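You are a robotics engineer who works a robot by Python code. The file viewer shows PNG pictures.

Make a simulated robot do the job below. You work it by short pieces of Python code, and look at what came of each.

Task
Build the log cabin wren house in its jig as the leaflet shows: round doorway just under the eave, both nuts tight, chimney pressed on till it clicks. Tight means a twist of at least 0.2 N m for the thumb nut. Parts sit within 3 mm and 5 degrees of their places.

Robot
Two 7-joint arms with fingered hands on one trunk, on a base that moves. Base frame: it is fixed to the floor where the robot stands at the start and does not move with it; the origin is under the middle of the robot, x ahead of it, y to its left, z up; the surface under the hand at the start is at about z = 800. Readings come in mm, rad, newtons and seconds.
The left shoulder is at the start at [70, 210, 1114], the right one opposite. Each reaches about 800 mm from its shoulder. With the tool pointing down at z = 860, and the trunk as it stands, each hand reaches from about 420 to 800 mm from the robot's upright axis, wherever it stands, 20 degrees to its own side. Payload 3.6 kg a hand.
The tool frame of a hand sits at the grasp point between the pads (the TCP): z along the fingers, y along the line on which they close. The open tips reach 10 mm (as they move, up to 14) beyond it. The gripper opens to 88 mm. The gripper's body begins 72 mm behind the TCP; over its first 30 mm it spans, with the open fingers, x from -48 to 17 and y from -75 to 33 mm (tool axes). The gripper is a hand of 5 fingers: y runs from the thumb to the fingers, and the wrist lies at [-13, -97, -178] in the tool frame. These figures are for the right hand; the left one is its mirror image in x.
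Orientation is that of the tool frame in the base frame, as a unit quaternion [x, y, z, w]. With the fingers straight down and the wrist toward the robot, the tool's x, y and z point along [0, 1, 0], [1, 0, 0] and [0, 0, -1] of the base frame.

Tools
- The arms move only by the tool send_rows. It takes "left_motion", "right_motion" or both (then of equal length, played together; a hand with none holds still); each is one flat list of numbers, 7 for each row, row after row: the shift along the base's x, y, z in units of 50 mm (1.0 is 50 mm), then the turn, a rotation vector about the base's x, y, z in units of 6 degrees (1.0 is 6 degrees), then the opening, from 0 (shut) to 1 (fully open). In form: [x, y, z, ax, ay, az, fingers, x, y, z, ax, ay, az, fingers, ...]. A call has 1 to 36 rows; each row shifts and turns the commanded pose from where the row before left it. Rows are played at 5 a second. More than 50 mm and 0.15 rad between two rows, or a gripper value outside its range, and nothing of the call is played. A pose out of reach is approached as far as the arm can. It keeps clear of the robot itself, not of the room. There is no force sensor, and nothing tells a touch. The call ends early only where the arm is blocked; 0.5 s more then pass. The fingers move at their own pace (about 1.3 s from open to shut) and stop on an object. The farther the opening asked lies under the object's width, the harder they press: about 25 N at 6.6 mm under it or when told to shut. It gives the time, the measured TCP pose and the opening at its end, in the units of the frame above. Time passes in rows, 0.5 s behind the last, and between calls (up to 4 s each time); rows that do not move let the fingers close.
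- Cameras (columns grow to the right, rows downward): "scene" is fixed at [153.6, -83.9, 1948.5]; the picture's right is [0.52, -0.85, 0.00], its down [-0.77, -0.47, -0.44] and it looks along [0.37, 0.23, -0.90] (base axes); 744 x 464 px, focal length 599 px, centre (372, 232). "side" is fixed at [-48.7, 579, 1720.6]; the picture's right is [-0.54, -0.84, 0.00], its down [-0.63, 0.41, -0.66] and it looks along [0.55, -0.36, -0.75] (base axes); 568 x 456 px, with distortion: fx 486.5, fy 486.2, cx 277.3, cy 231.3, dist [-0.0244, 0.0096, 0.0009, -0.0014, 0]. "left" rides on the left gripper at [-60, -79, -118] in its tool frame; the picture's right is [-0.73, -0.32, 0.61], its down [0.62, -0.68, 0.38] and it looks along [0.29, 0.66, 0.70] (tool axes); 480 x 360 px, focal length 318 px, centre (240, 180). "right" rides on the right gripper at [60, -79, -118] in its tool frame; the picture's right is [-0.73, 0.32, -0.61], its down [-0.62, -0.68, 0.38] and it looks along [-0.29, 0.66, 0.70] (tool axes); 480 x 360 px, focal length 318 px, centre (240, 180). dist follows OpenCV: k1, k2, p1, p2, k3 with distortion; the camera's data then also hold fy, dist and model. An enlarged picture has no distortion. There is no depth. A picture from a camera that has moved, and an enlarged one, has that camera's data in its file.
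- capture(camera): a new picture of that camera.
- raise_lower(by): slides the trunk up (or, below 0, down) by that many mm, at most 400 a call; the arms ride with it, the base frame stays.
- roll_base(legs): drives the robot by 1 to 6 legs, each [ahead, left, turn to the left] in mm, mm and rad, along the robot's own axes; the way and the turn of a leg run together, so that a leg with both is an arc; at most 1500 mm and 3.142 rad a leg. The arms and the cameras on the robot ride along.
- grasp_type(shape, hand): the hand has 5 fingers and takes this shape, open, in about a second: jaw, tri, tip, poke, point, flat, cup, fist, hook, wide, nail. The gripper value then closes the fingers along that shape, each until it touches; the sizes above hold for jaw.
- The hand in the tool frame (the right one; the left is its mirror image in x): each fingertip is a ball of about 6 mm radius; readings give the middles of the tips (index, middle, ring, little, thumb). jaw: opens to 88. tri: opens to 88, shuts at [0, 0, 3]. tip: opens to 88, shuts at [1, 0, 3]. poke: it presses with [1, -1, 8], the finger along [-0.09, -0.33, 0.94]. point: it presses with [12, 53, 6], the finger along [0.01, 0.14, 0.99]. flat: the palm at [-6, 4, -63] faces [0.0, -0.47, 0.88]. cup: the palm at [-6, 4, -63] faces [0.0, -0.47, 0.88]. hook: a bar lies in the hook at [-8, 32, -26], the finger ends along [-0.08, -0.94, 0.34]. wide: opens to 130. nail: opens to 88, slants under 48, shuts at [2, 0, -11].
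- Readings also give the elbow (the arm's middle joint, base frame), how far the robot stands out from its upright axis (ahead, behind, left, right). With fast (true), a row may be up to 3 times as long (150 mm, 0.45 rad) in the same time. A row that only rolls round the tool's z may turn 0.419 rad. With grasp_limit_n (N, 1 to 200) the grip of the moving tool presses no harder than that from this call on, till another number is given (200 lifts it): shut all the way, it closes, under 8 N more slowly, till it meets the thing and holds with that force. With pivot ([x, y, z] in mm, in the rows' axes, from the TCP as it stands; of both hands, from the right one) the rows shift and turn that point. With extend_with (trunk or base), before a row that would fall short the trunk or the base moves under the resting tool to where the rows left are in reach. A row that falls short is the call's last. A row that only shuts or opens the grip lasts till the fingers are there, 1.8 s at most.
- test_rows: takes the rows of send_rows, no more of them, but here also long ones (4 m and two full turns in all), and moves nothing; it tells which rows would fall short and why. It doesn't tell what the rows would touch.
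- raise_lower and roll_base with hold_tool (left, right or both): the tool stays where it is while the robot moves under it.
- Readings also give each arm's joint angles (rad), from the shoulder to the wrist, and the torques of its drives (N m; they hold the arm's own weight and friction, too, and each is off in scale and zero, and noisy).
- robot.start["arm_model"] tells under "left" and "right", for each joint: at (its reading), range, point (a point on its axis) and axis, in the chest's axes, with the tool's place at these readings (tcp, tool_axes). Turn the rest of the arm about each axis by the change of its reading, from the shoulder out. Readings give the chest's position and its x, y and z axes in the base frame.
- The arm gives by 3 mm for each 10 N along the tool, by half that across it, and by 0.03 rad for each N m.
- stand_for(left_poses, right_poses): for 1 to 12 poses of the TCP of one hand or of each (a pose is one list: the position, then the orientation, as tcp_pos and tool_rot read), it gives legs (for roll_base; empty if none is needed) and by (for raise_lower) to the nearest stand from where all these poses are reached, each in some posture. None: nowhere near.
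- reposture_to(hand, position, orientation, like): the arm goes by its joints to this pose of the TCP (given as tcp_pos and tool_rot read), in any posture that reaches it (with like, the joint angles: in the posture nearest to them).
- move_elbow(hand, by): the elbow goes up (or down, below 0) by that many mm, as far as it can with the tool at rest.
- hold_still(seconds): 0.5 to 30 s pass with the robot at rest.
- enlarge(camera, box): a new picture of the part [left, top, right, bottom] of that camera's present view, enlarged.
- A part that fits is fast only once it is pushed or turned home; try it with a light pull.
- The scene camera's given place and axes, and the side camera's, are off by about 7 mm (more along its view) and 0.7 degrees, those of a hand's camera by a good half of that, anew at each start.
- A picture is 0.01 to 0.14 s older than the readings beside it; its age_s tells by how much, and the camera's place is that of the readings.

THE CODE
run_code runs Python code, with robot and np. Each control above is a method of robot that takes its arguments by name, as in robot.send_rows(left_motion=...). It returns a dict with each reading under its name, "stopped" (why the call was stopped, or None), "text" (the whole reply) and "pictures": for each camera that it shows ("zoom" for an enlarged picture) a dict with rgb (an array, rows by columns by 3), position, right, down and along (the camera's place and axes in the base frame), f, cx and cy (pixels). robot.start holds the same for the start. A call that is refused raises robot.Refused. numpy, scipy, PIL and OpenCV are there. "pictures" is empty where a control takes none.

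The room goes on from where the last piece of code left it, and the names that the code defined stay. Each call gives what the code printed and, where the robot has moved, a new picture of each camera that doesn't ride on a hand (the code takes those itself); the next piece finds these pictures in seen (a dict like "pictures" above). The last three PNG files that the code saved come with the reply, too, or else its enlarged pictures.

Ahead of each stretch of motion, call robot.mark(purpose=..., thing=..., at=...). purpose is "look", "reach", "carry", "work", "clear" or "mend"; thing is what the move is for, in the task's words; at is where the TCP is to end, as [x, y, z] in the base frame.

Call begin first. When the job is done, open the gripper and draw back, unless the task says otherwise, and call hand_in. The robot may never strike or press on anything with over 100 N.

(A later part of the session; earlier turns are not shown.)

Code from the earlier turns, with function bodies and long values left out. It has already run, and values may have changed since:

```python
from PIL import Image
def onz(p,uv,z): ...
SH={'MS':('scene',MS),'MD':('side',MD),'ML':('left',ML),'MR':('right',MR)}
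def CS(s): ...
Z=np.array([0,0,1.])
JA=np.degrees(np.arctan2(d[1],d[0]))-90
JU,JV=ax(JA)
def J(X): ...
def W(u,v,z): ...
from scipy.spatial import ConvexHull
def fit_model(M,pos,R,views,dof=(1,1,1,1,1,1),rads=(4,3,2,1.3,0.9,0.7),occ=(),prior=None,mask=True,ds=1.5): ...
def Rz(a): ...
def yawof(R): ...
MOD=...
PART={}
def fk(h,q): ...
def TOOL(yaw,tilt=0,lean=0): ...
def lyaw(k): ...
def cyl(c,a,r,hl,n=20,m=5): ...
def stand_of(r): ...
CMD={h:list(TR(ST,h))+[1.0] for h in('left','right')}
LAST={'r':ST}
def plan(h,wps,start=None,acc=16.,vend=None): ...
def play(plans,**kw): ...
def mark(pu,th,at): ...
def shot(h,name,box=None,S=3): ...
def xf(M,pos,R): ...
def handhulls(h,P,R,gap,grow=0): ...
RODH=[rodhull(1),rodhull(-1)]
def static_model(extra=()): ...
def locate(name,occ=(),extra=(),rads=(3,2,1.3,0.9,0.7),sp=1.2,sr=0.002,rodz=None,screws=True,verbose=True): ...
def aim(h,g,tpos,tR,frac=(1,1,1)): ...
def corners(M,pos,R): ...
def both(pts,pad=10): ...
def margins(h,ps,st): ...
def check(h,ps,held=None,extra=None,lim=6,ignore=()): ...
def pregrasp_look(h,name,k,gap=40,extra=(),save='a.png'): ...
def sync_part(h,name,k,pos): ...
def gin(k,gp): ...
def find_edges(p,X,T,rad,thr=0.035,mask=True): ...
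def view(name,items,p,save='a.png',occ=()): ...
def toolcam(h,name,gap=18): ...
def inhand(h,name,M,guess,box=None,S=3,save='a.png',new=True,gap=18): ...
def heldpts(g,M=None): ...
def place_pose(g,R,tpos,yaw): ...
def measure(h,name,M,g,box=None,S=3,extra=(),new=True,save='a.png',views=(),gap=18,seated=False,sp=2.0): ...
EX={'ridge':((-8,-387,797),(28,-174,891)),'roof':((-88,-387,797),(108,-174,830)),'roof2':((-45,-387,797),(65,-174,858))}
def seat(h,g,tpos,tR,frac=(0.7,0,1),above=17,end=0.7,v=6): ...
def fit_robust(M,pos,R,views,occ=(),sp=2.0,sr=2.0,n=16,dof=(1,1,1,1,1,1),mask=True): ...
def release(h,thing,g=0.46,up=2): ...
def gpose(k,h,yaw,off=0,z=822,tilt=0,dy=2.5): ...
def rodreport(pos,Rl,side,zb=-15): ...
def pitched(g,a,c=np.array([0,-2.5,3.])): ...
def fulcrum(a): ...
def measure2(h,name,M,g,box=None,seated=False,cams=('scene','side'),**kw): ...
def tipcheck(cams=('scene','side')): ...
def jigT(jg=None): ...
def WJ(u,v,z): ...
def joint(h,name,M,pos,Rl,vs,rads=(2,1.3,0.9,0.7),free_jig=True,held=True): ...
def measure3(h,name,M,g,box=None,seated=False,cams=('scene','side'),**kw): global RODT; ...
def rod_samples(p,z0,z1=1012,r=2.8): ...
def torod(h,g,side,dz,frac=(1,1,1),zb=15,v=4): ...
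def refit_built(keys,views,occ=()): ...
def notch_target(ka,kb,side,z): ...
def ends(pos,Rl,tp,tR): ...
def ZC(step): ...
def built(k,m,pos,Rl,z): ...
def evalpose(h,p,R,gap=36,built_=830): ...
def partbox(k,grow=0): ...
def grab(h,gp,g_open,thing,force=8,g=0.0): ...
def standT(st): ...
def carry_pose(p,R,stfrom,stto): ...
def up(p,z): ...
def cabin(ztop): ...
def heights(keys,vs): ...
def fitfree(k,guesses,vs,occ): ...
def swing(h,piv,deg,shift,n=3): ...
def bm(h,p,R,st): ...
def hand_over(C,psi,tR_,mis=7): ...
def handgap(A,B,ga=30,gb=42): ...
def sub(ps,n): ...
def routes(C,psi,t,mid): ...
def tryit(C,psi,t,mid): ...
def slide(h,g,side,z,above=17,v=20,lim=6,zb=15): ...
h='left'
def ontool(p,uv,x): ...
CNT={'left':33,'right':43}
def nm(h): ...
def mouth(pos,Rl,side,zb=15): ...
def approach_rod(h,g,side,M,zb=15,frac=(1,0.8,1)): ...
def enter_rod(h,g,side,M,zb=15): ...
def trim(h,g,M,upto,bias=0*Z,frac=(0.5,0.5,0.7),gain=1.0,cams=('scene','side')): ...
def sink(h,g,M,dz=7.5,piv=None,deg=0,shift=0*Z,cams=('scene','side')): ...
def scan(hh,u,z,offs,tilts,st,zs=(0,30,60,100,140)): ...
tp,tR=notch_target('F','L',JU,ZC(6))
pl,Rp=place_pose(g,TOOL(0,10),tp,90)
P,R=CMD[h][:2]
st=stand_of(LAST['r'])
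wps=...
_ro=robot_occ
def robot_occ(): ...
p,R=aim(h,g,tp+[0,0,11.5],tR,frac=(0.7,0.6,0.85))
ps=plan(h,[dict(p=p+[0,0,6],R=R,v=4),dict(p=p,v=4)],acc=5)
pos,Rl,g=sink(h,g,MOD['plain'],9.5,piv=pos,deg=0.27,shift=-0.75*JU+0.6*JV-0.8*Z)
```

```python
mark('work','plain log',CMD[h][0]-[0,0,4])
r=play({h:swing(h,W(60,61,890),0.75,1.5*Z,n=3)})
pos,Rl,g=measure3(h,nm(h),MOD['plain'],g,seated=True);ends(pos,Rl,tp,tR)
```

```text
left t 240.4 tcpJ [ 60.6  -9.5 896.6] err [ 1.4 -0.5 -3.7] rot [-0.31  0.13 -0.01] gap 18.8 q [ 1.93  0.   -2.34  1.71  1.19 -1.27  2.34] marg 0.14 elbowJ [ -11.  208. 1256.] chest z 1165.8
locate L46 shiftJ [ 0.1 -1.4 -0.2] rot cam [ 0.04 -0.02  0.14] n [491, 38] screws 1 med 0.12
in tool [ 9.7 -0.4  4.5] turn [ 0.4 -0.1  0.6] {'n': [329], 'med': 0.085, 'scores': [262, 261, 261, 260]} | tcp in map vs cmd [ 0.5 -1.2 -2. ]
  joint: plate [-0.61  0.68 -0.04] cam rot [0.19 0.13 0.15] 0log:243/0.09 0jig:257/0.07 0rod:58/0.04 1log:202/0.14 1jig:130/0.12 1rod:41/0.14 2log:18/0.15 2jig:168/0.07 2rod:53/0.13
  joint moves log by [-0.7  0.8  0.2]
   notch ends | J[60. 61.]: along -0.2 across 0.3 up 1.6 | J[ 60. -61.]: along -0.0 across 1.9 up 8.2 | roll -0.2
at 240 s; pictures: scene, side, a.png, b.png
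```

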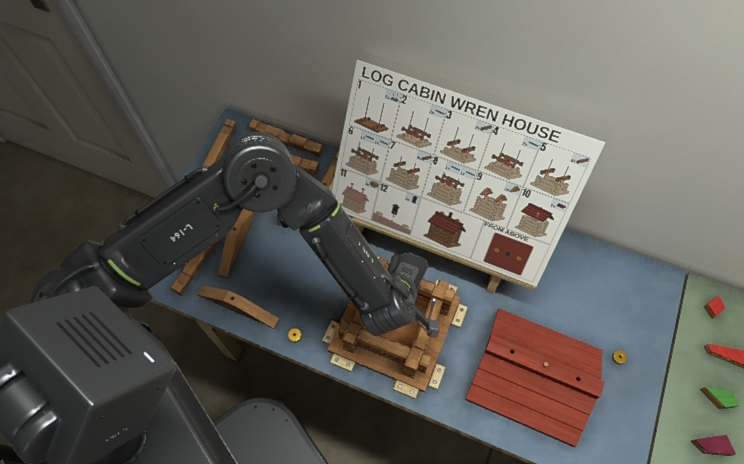

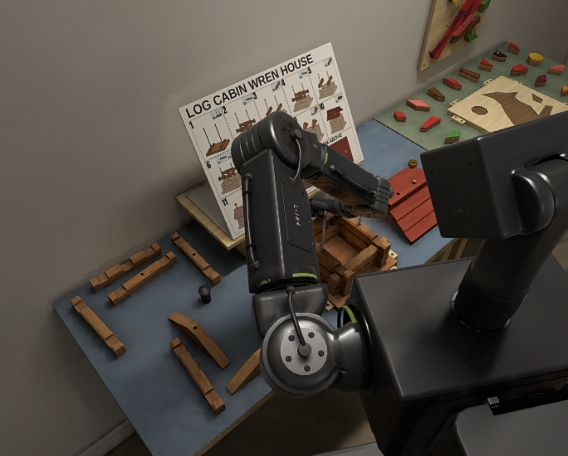

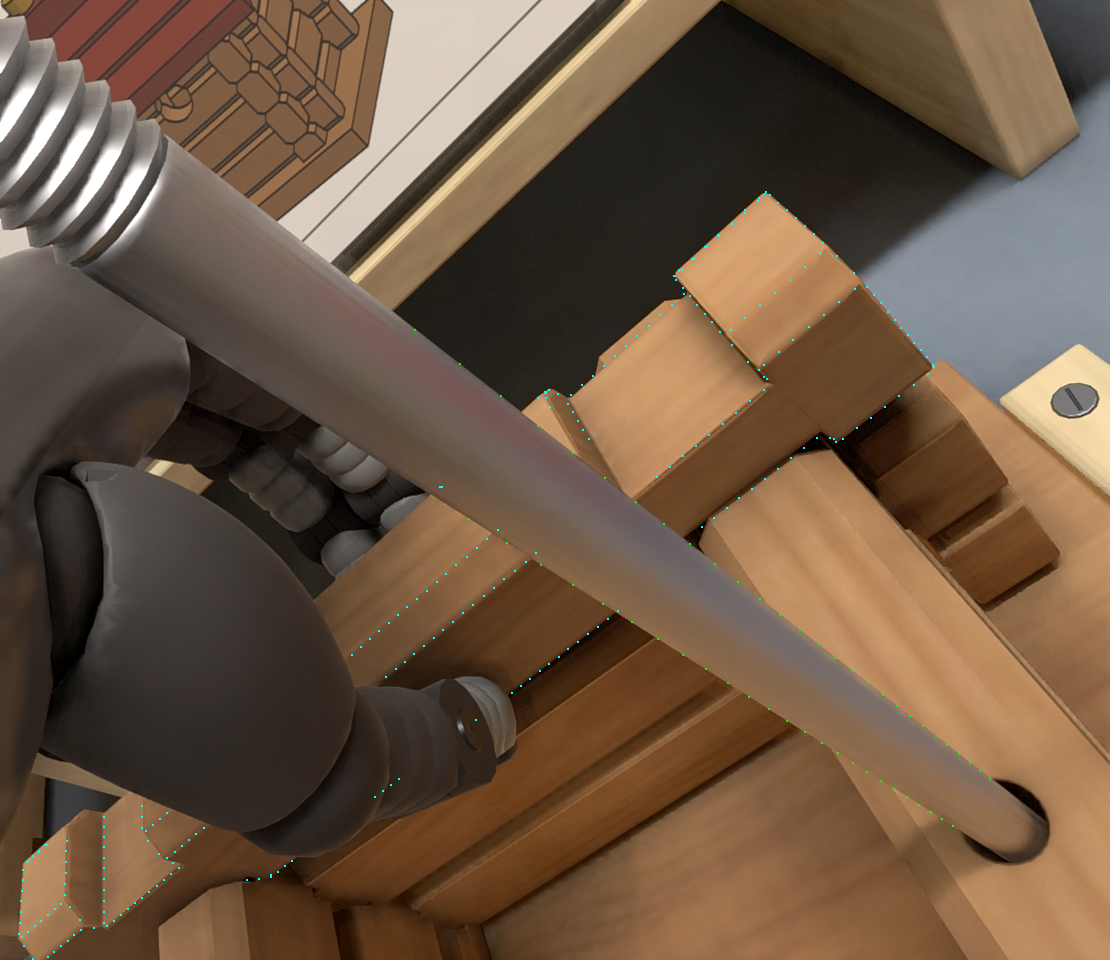

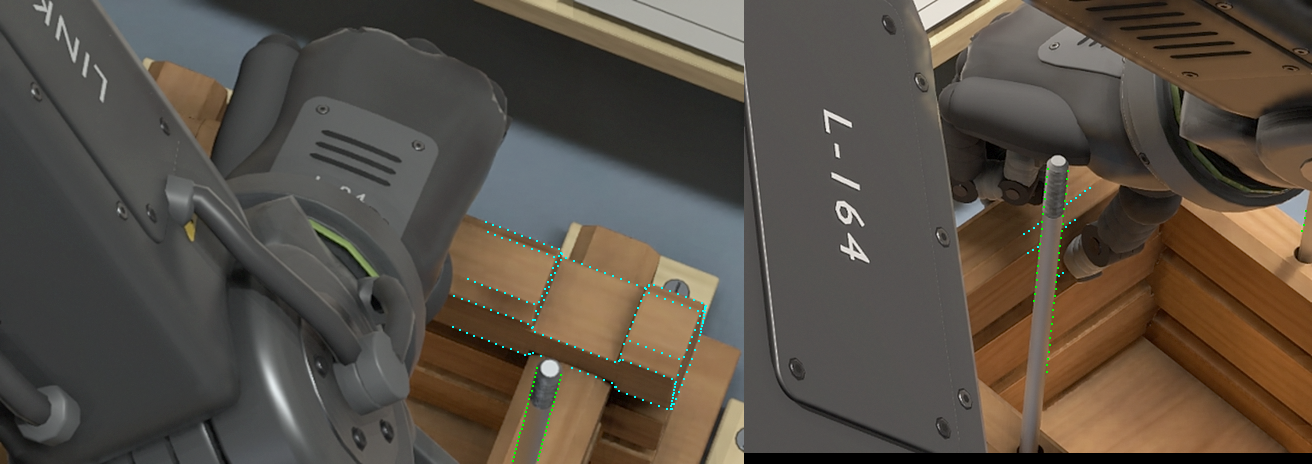

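```python
r=play({h:swing(h,CMD[h][0],0.6,1.7*JU-1.5*Z,n=3)})
pos,Rl,g=measure3(h,nm(h),MOD['plain'],g,seated=True);ends(pos,Rl,tp,tR)
```

```text
left t 241.5 tcpJ [ 61.7  -9.6 896.5] err [ 1.1 -0.6 -0.5] rot [-0.26  0.2  -0.12] gap 18.8 q [ 1.93  0.   -2.34  1.7   1.2  -1.28  2.34] marg 0.14 elbowJ [ -12.  212. 1255.] chest z 1165.9
locate L47 shiftJ [-0.2 -1.4  0.4] rot cam [-0.04 -0.1   0.01] n [501, 36] screws 0 med 0.09
in tool [10.  -0.4  4.2] turn [ 0.4 -0.   0.8] {'n': [329], 'med': 0.095, 'scores': [269, 269, 269, 269]} | tcp in map vs cmd [-0.2 -1.8  0.9]
  joint: plate [-0.45  0.66  0.03] cam rot [-0.09 -0.03  0.01] 0log:258/0.10 0jig:258/0.06 0rod:58/0.04 1log:198/0.14 1jig:118/0.11 1rod:40/0.16 2log:20/0.17 2jig:164/0.07 2rod:47/0.14
  joint moves log by [-0.4  0.7 -0.1]
   notch ends | J[60. 61.]: along -0.3 across -0.3 up 1.5 | J[ 60. -61.]: along -0.1 across 1.4 up 7.8 | roll 0.3
at 242 s; pictures: scene, side, a.png, b.png
```

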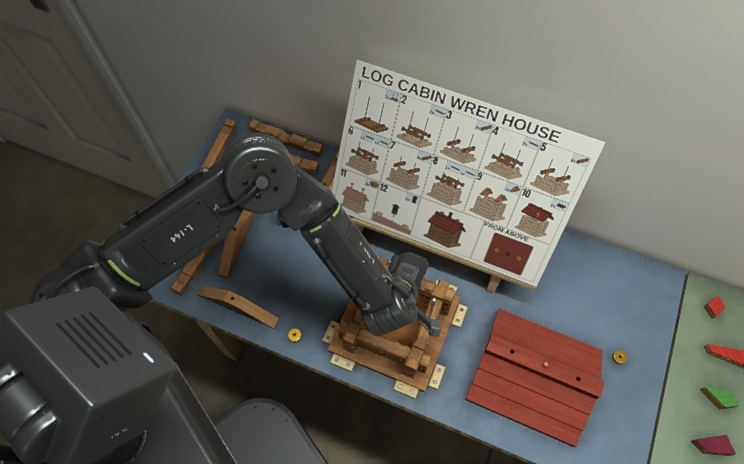

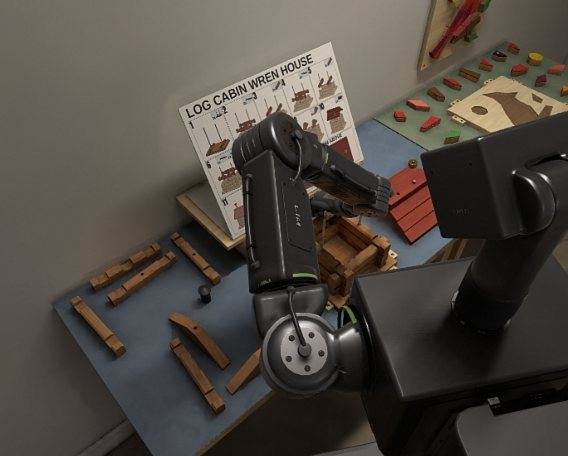

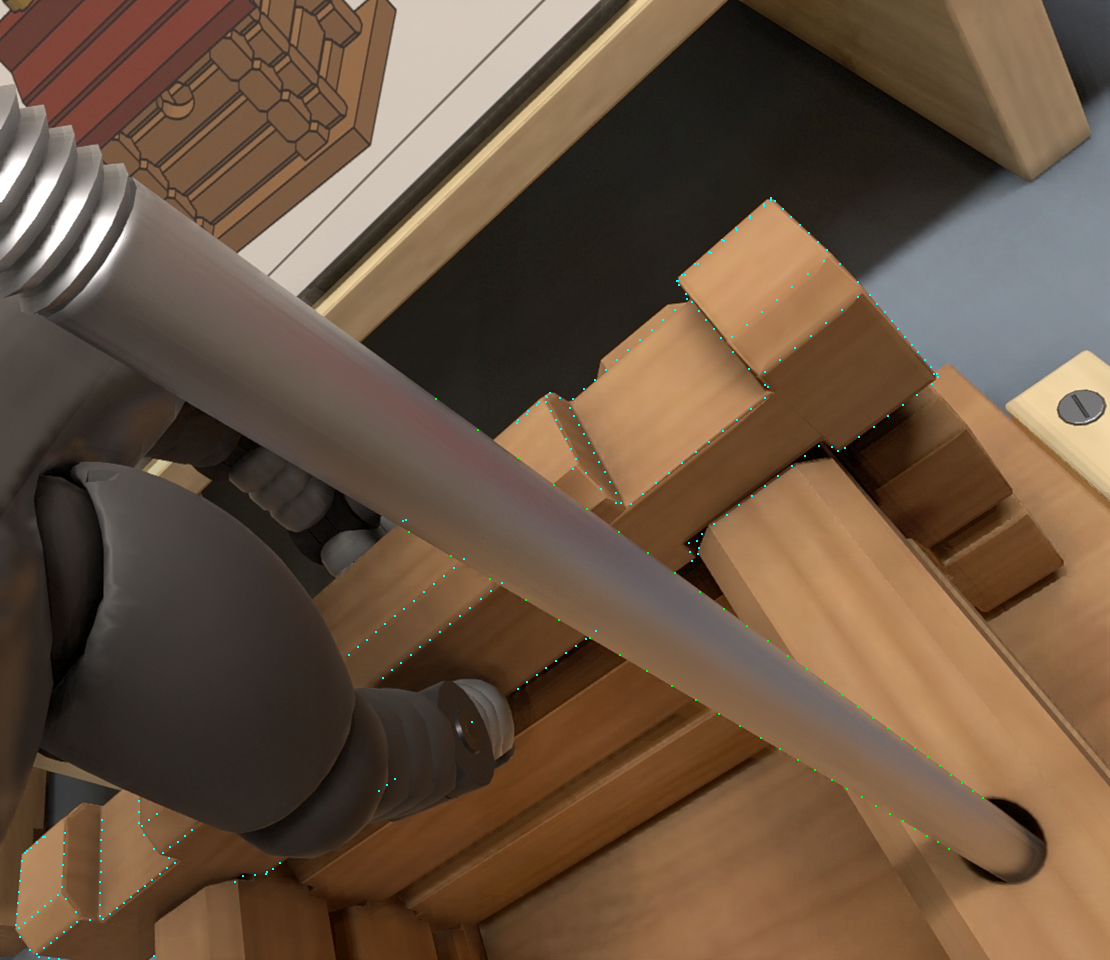

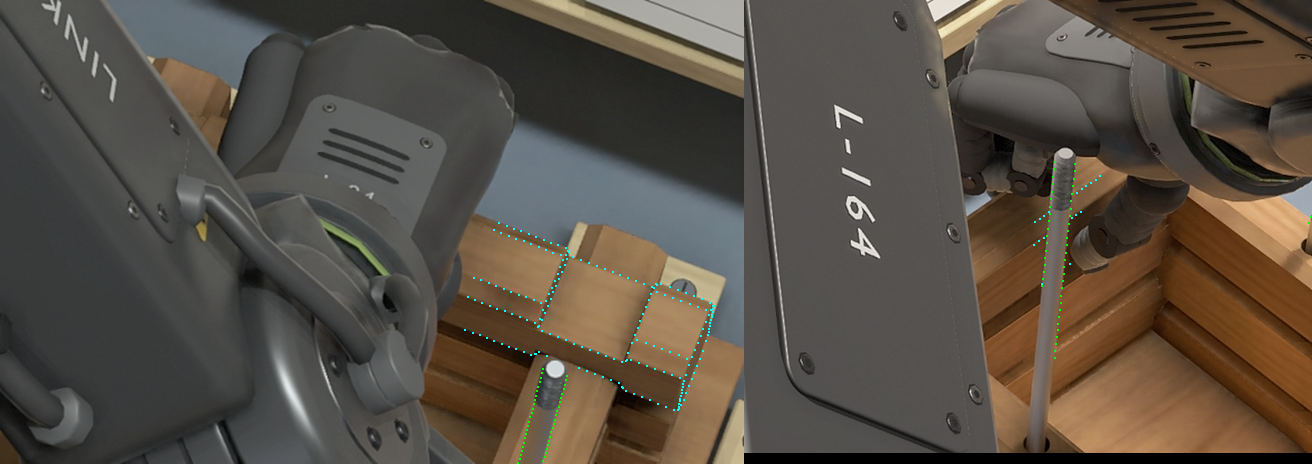

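```python
r=play({h:swing(h,W(60,61,890),-0.3,5*Z,n=3)})
pos,Rl,g=measure3(h,nm(h),MOD['plain'],g,seated=True)
refit_built(['F','L'],[CS('L%d'%(CNT[h]-1))]+cabin(905),occ=xf(MOD['plain'],pos,Rl)['H']+robot_occ()[:0])
tp,tR=notch_target('F','L',JU,ZC(6));print(J(tp),yawof(tR)-JA)
ends(pos,Rl,tp,tR)
```

```text
left t 242.5 tcpJ [ 63.1  -8.5 899.7] err [ 3.4  1.6 -3.3] rot [-0.19  0.12  0.19] gap 19.2 q [ 1.94  0.   -2.34  1.7   1.2  -1.28  2.33] marg 0.13 elbowJ [  -8.  213. 1257.] chest z 1165.4
locate L48 shiftJ [ 1.5 -1.4  0.1] rot cam [-0.05 -0.04  0.06] n [500, 38] screws 0 med 0.08
in tool [10.3 -0.6  4.9] turn [-2.  -0.1 -2.4] {'n': [355], 'med': 0.117, 'scores': [287, 284, 283, 283]} | tcp in map vs cmd [ 2.1 -0.6 -3.8]
  joint: plate [-0.49  0.63 -0.03] cam rot [-0.08 -0.01  0.09] 0log:255/0.09 0jig:263/0.07 0rod:59/0.03 1log:201/0.17 1jig:141/0.12 1rod:38/0.16 2log:24/0.13 2jig:174/0.09 2rod:62/0.12
  joint moves log by [-0.7  0.6  0.2]
   F lies at [ -0.8  60.6 874.4] yaw 0.07 {'n': [42, 318, 416], 'med': 0.195}
   L lies at [  0.6 -61.5 874.4] yaw 0.19 {'n': [179, 532, 520], 'med': 0.213}
[ 60.553   0.242 889.4  ] 90.6299128869064
   notch ends | J[60. 61.]: along -0.1 across -0.0 up 1.9 | J[ 61. -61.]: along 0.1 across -1.0 up 9.1 | roll -1.6
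at 242 s; pictures: scene, side, a.png, b.png
```

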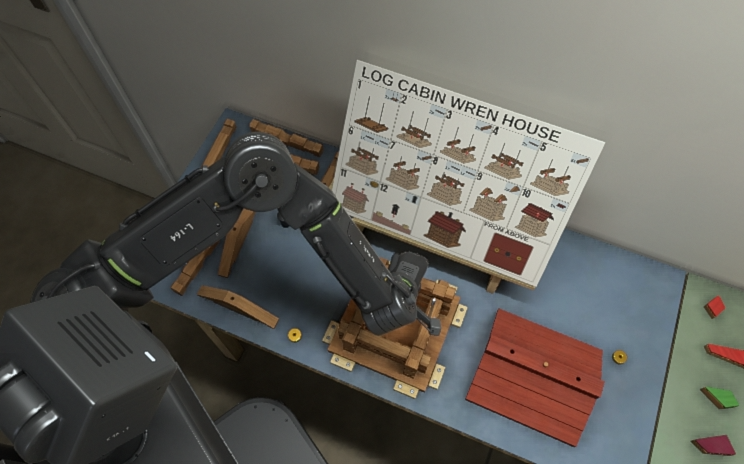

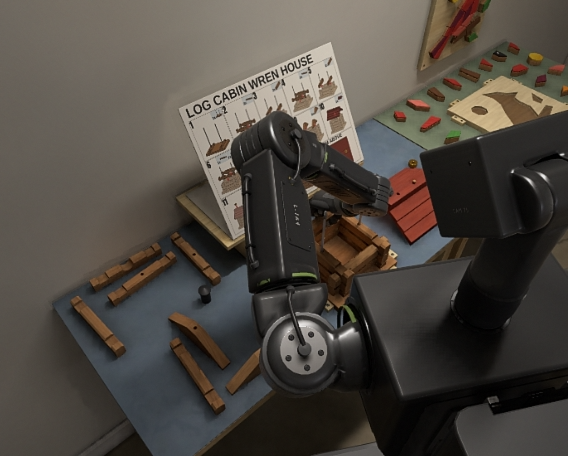

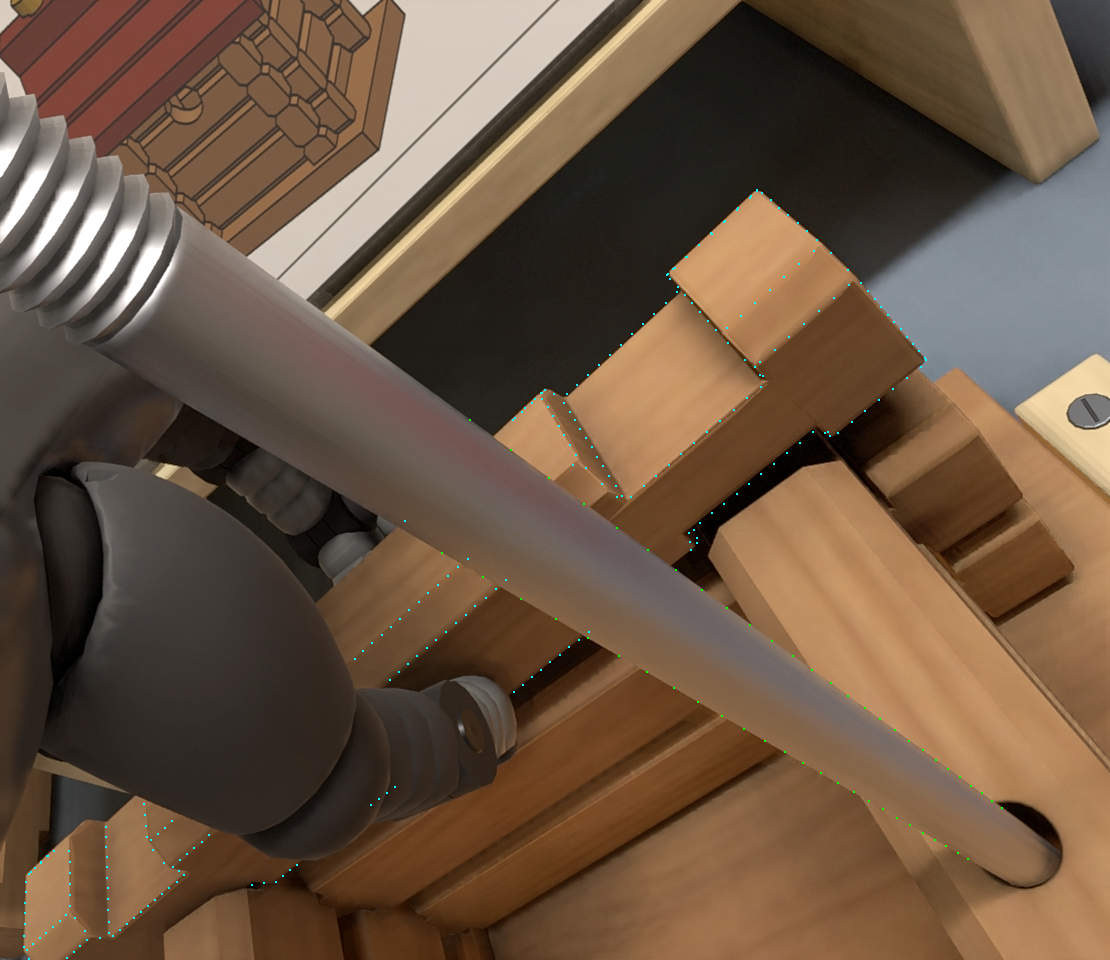

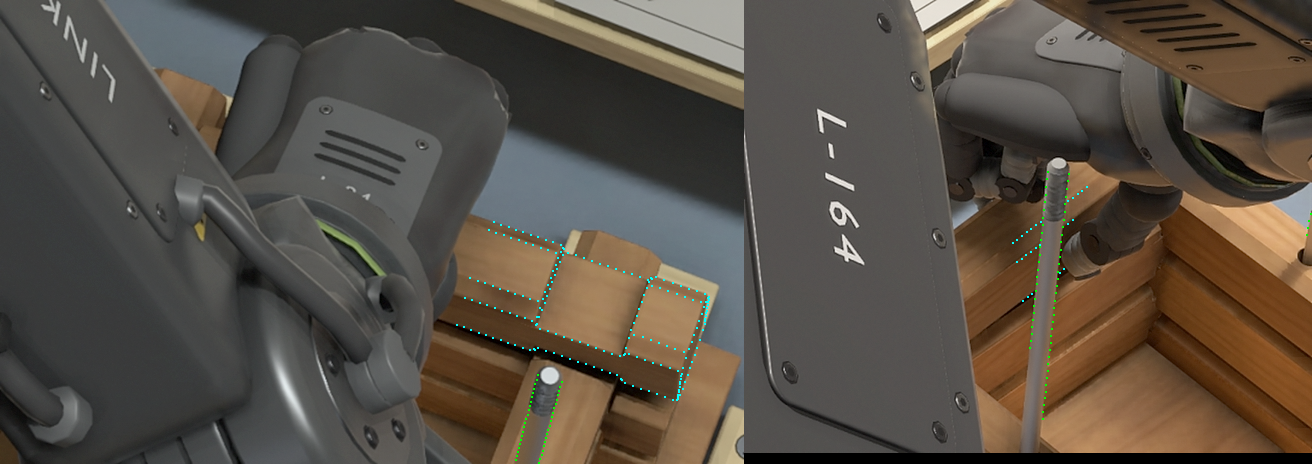

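```python
pos,Rl,g=sink(h,g,MOD['plain'],7.5)
```

```text
left t 243.5 tcpJ [ 61.9  -7.6 896.4] err [0.6 2.4 4.6] rot [-0.2  -0.05  0.27] gap 19.7 q [ 1.92  0.   -2.34  1.7   1.19 -1.28  2.34] marg 0.14 elbowJ [  -9.  208. 1255.] chest z 1165.2
locate L49 shiftJ [-0.  -1.   0.6] rot cam [-0.   -0.08  0.07] n [505, 34] screws 0 med 0.13
in tool [10.1 -0.6  3. ] turn [-3.6  1.1 -0.7] {'n': [352], 'med': 0.074, 'scores': [301, 301, 301, 301]} | tcp in map vs cmd [ 0.7 -0.4  4.1]
  joint: plate [-0.51  0.7  -0.02] cam rot [ 0.01 -0.09  0.06] 0log:263/0.08 0jig:262/0.09 0rod:57/0.03 1log:203/0.14 1jig:149/0.10 1rod:44/0.11 2log:23/0.06 2jig:185/0.07 2rod:69/0.14
  joint moves log by [-0.7  0.7  0.2]
   notch ends | J[60. 61.]: along 0.2 across -0.1 up 1.6 | J[ 61. -61.]: along 0.3 across -2.3 up 6.6 | roll -5.3
at 243 s; pictures: scene, side, a.png, b.png
```

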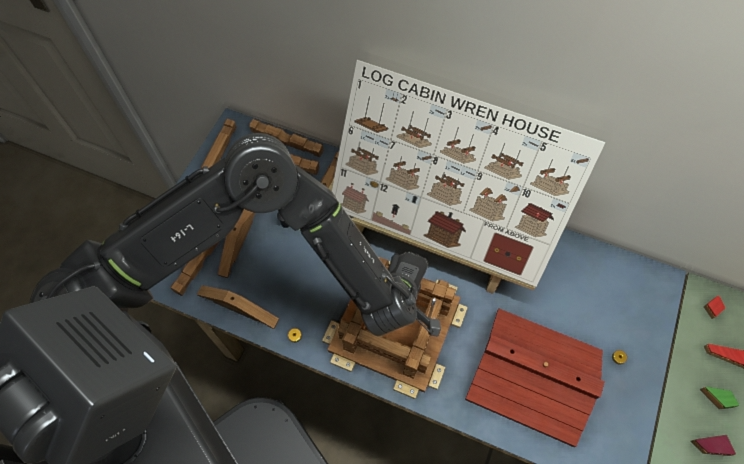

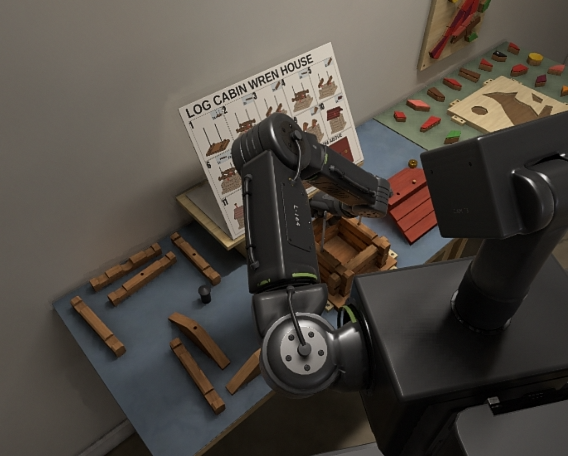

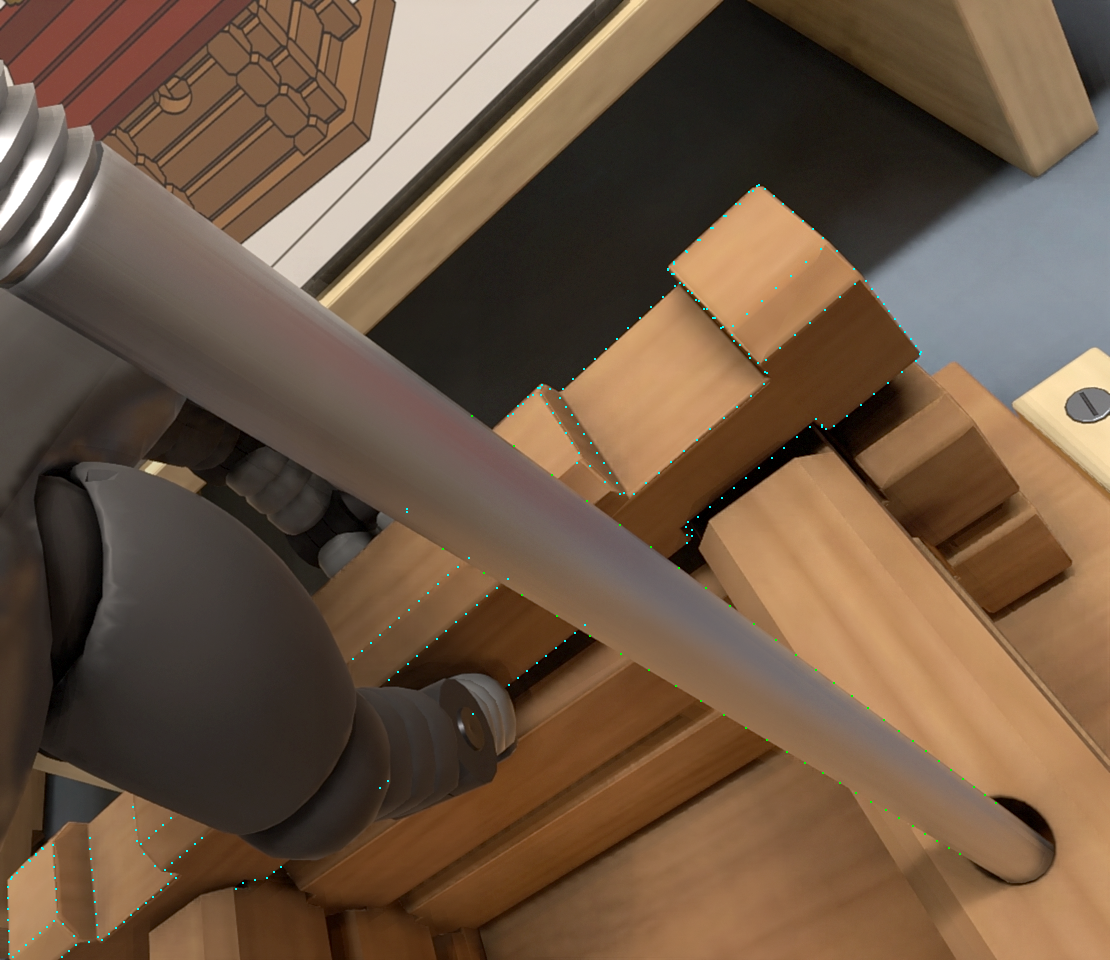

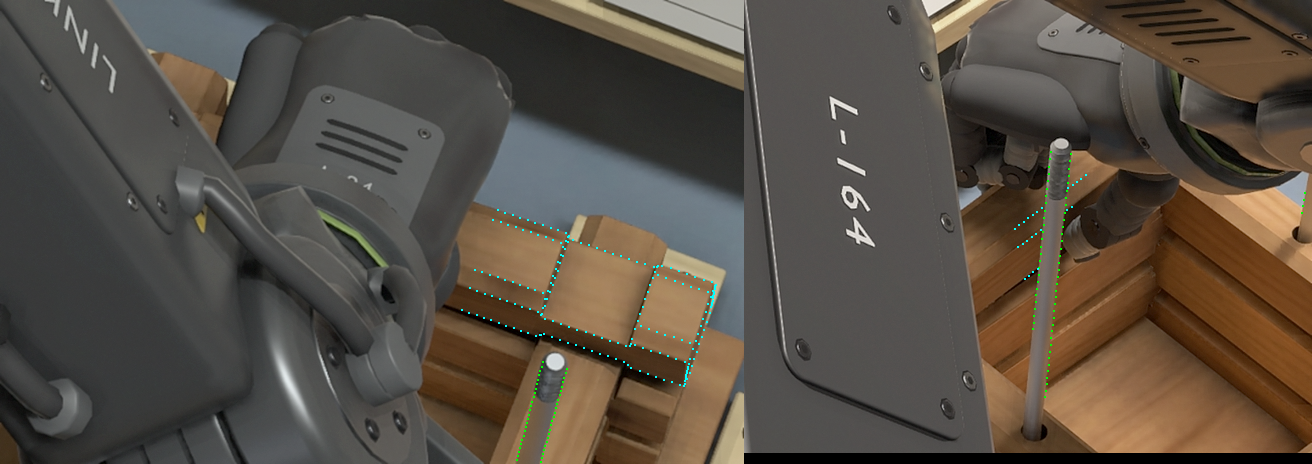

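```python
def cage(h,g,M,unload,push,gc=0.28,n=4):
    P,R=CMD[h][:2];P1=P+[0,0,unload]
    ps=[(P1,R,0.0),(P1,R,gc)]+[(P1+np.array(push)*i/n,R,gc) for i in range(1,n+1)]
    play({h:ps})
    c=xf(M,tp,tR);best=None;n_=nm(h);shot(h,n_,[110,40,480,360] if h=='left' else [0,40,370,360])
    vs=both(corners(M,tp,tR),6);p2=locate(n_,occ=[e-[0,0,0,3.0] for e in c['H']],sp=2.5,rads=(5,4,3,2,1.3,0.9,0.7))
    oc=RODH+xf(static_model(),*jigT()[::-1])['H']
    for p0,R0_ in((tp+[0,0,0.4],tR),(CMD[h][0]-np.array(push)-[0,0,unload]+R@g[0],R@g[1])):
        a,B,info=fit_model(M,p0,R0_,[p2],rads=(3,2,1.3,0.9,0.7),occ=oc+handhulls(h,*CMD[h][:2],24,1.5))
        s=sum(info['n'])/(info['med']+.1)
        if best is None or s>best[0]: best=(s,a,B,info)
    _,a,B,info=best;print(info);ends(a,B,tp,tR);view('',[(M,a,B)],p2,'a.png',oc);return a,B
pos,Rl=cage(h,g,MOD['plain'],3.0,-3.5*JU)
```

```text
left t 245.4 tcpJ [ 58.4  -8.6 896. ] err [ 0.6  1.1 -3.1] rot [-0.19  0.11  0.27] gap 22.7 q [ 1.92  0.   -2.34  1.71  1.2  -1.29  2.34] marg 0.13 elbowJ [ -10.  210. 1256.] chest z 1165.0
locate L50 shiftJ [ 1.  -1.4 -0.8] rot cam [-0.03 -0.03 -0.05] n [477, 38] screws 1 med 0.12
{'n': [274], 'med': 0.085}
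   notch ends | J[60. 61.]: along -0.6 across 0.1 up 0.3 | J[ 61. -61.]: along -0.6 across 1.0 up 0.7 | roll -3.0
at 245 s; pictures: scene, side, a.png
```

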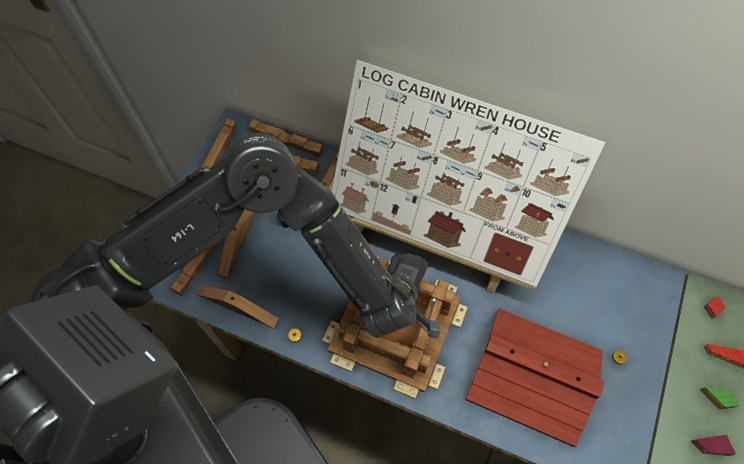

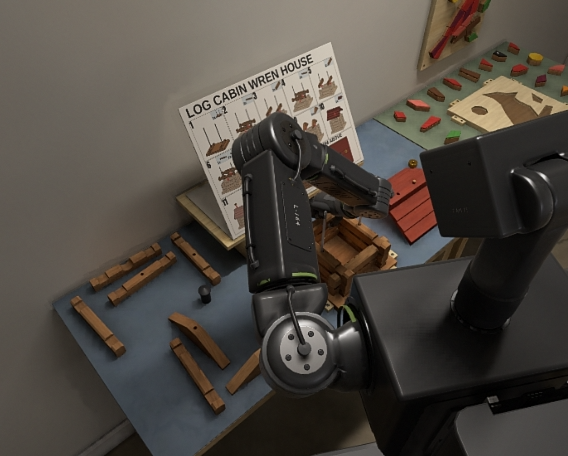

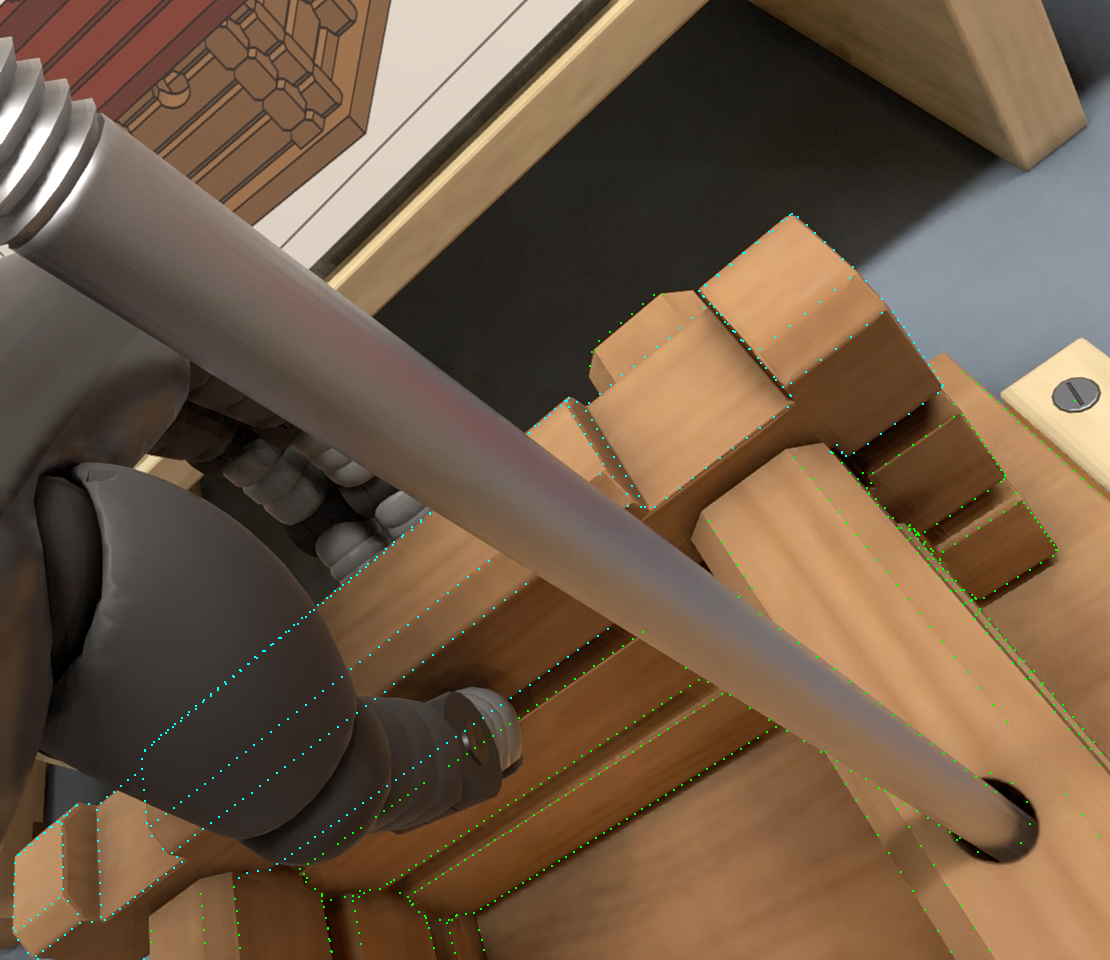

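```python
r=release(h,'plain log',g=0.40)
built('D','plain',pos,Rl,ZC(6))
gB=gpose('B','left',lyaw('B')+90,31,z=817,tilt=11,dy=0);print(J(gB[0]),lyaw('B'))
P,R=CMD[h][:2];st=stand_of(LAST['r'])
hov=gB[0]+[0,0,35]-14*JU
wps=[dict(p=up(P+1*JU,1062),b=18,v=35),dict(p=W(90,140,1075),R=TOOL(-38,8),b=60),dict(p=W(170,330,1020),R=TOOL(-25,8),b=80),dict(p=hov+[0,0,50]-15*JU,R=gB[1],g=0.335,b=35),dict(p=hov,v=22)]
ps=plan(h,wps)
print(margins(h,ps,st))
if check(h,ps,extra=EX,lim=10):
    mark('reach','lower door log',gB[0]);r=play({h:ps})
    n_=nm(h);posB,RB_=pregrasp_look(h,n_,'B',gap=30)
    vs=cabin(910);heights(['D'],vs);refit_built(['D','F','L'],vs,occ=robot_occ())
```

```text
left t 246.7 tcpJ [ 58.1  -8.5 895.9] err [ 0.3  1.1 -3.2] rot [-0.19  0.11  0.27] gap 35.6 q [ 1.92  0.   -2.34  1.71  1.2  -1.29  2.34] marg 0.13 elbowJ [ -10.  210. 1256.] chest z 1165.0
[310.273 423.637 817.   ] -90.89566762541295
0.18/140/j6 0.16/140/j6 0.17/148/j3 0.20/148/j3 0.21/148/j6 0.21/148/j6 0.22/140/j6 0.26/132/j6 0.31/125/j6 0.28/118/j4 0.25/102/j4 0.22/95/j4 0.22/88/j4 0.24/88/j4 0.29/88/j4 0.30/80/j6 0.43/88/j6 0.46/88/j6 0.56/95/j6 0.63/102/j6 0.67/102/j6 0.70/102/j6 0.72/102/j6
23 rows; every row is in reach ; near {'wall': (15, 'fing'), 'rodL': (26, 'palm'), 'rodR': (23, 'flange')} margin 0.14
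left t 252.3 tcpJ [298.4 426.5 847.6] err [ 2.2  2.9 -4.4] rot [0.01 0.02 0.1 ] gap 31.6 q [ 1.59  1.38 -2.13  1.61  0.52 -0.62  1.49] marg 0.44 elbowJ [ -36.  594. 1155.] chest z 1167.4
B seen off map by [ 0.3  0.8 -0. ] yaw -0.13 {'n': [248], 'med': 0.039} cam in tool [ -54.5  -75.6 -115.5]
   D free fit [ 60.4   0.  889.8] turn [ 0.06 -0.64  0.02] {'n': [704, 634], 'med': 0.15}
   D lies at [ 60.5  -0.3 889.4] yaw 0.26 {'n': [702, 634], 'med': 0.18}
   F lies at [ -1.   60.7 874.4] yaw 0.31 {'n': [593, 564], 'med': 0.203}
   L lies at [ -0.4 -61.5 874.4] yaw 0.23 {'n': [627, 582], 'med': 0.238}
at 252 s; pictures: scene, side, a.png
```

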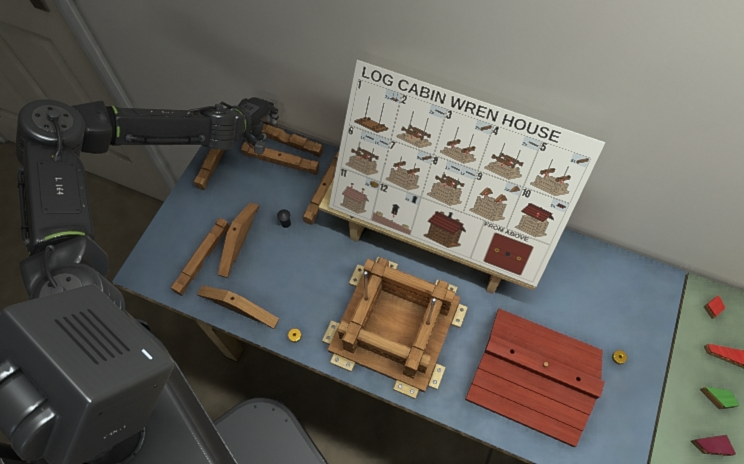

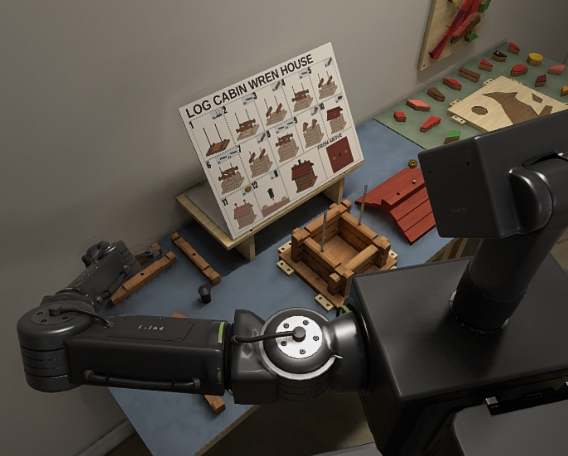

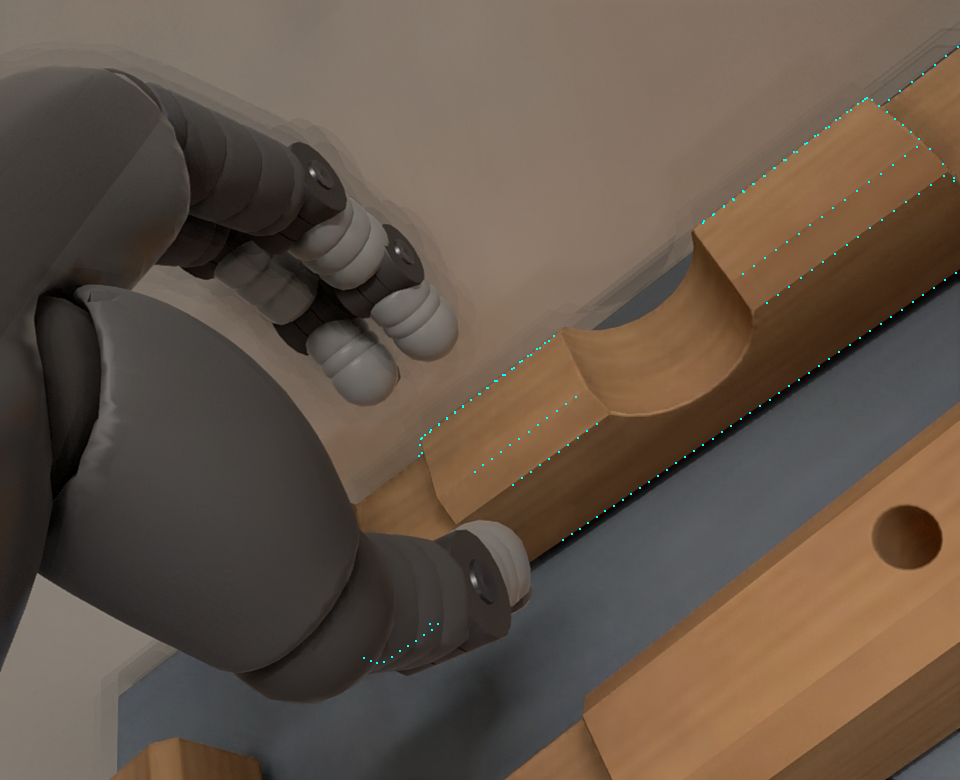

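```python
p=CS(n_);d_=posB-PART['B']['pos']
for uv in((612,314),(688,256),(125,691),(175,654)): print(J(onz(p,uv,797+d_[2])-d_).round(1))
Image.fromarray(SH[n_][1]['rgb'][200:400,520:780]).resize((1040,800),Image.BICUBIC).save('a.png')
print(LAST['r']['left_fingertips'])
P,R=CMD[h][:2];pt=toolcam(h,n_,31)
for nm_,uv,x in(('DIP',(401,252),-14.5),('PIP',(319,177),-15.5)): print(nm_,ontool(pt,uv,x).round(1))
```

```text
[340.3 403.6 797. ]
[340.  383.5 797. ]
[340.7 567.3 797. ]
[340.2 547.2 797. ]
[[-7.0, 20.2, 2.2], [6.8, 20.7, 3.0], [20.8, -5.8, -47.1], [30.1, -6.1, -52.3], [-0.5, -20.9, 2.6]]
DIP [-14.5  21.4 -12.5]
PIP [-15.5  26.7 -31. ]
at 252 s; pictures: a.png
```

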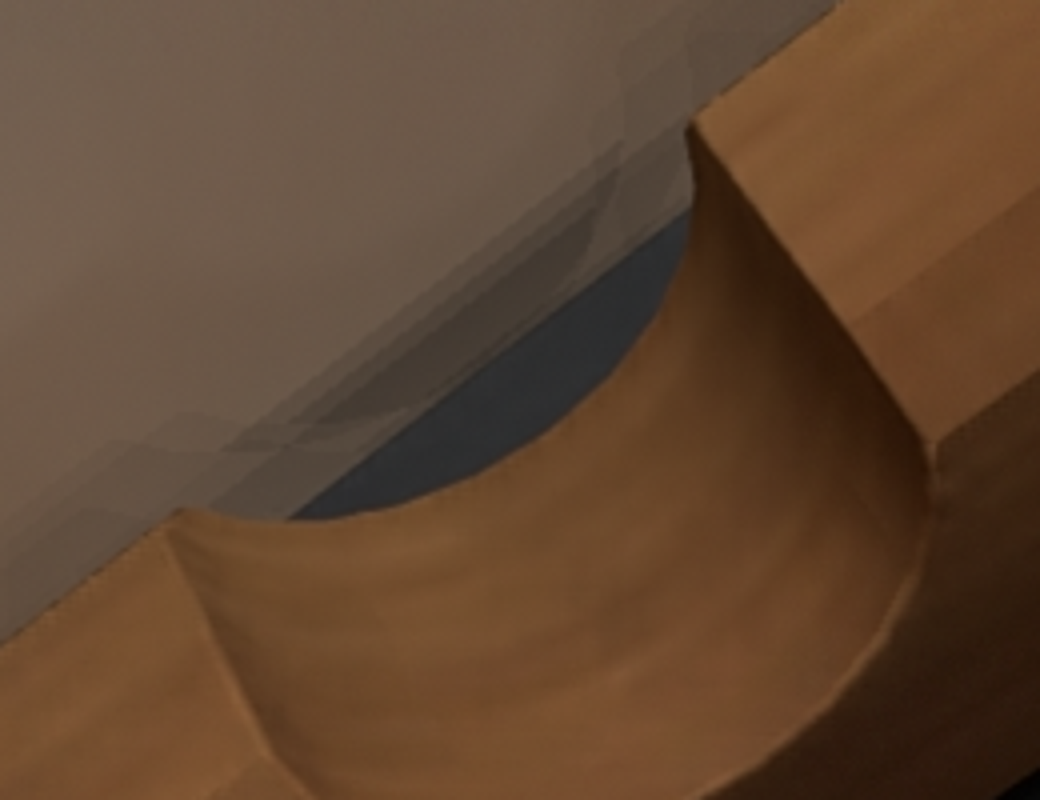

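```python
sync_part(h,n_,'B',posB)
gB=(gB[0]-0.4*JU-[0,0,1],gB[1])
mid=gB[0]+[0,0,24]
r=play({h:plan(h,[dict(p=mid+[0,0,7],v=7,b=4),dict(p=mid,v=5)],acc=6)})
n_=nm(h);posB,RB_=pregrasp_look(h,n_,'B',gap=30);sync_part(h,n_,'B',posB);print(J(CMD[h][0]).round(1),J(gB[0]).round(1),r['left_fingertips'])
```

```text
tcp in map vs cmd [ 0.8  3.6 -3.5]
left t 253.9 tcpJ [306.7 420.  844.7] err [-3.2 -3.6  4.7] rot [-0.13 -1.28  0.42] gap 29.5 q [ 1.55  1.34 -2.11  1.56  0.47 -0.61  1.56] marg 0.46 elbowJ [ -23.  583. 1148.] chest z 1167.8
B seen off map by [-0.5 -0.4  0.4] yaw 0.16 {'n': [256], 'med': 0.06} cam in tool [ -62.8  -83.2 -124.7]
tcp in map vs cmd [-7.7 -3.2  3.7]
[302.2 420.4 843.7] [309.9 423.6 816. ] [[-7.0, 20.2, 2.2], [8.3, 16.7, 2.9], [20.8, -5.8, -47.1], [30.1, -6.1, -52.3], [0.3, -22.3, 2.2]]
at 254 s; pictures: scene, side, a.png
```

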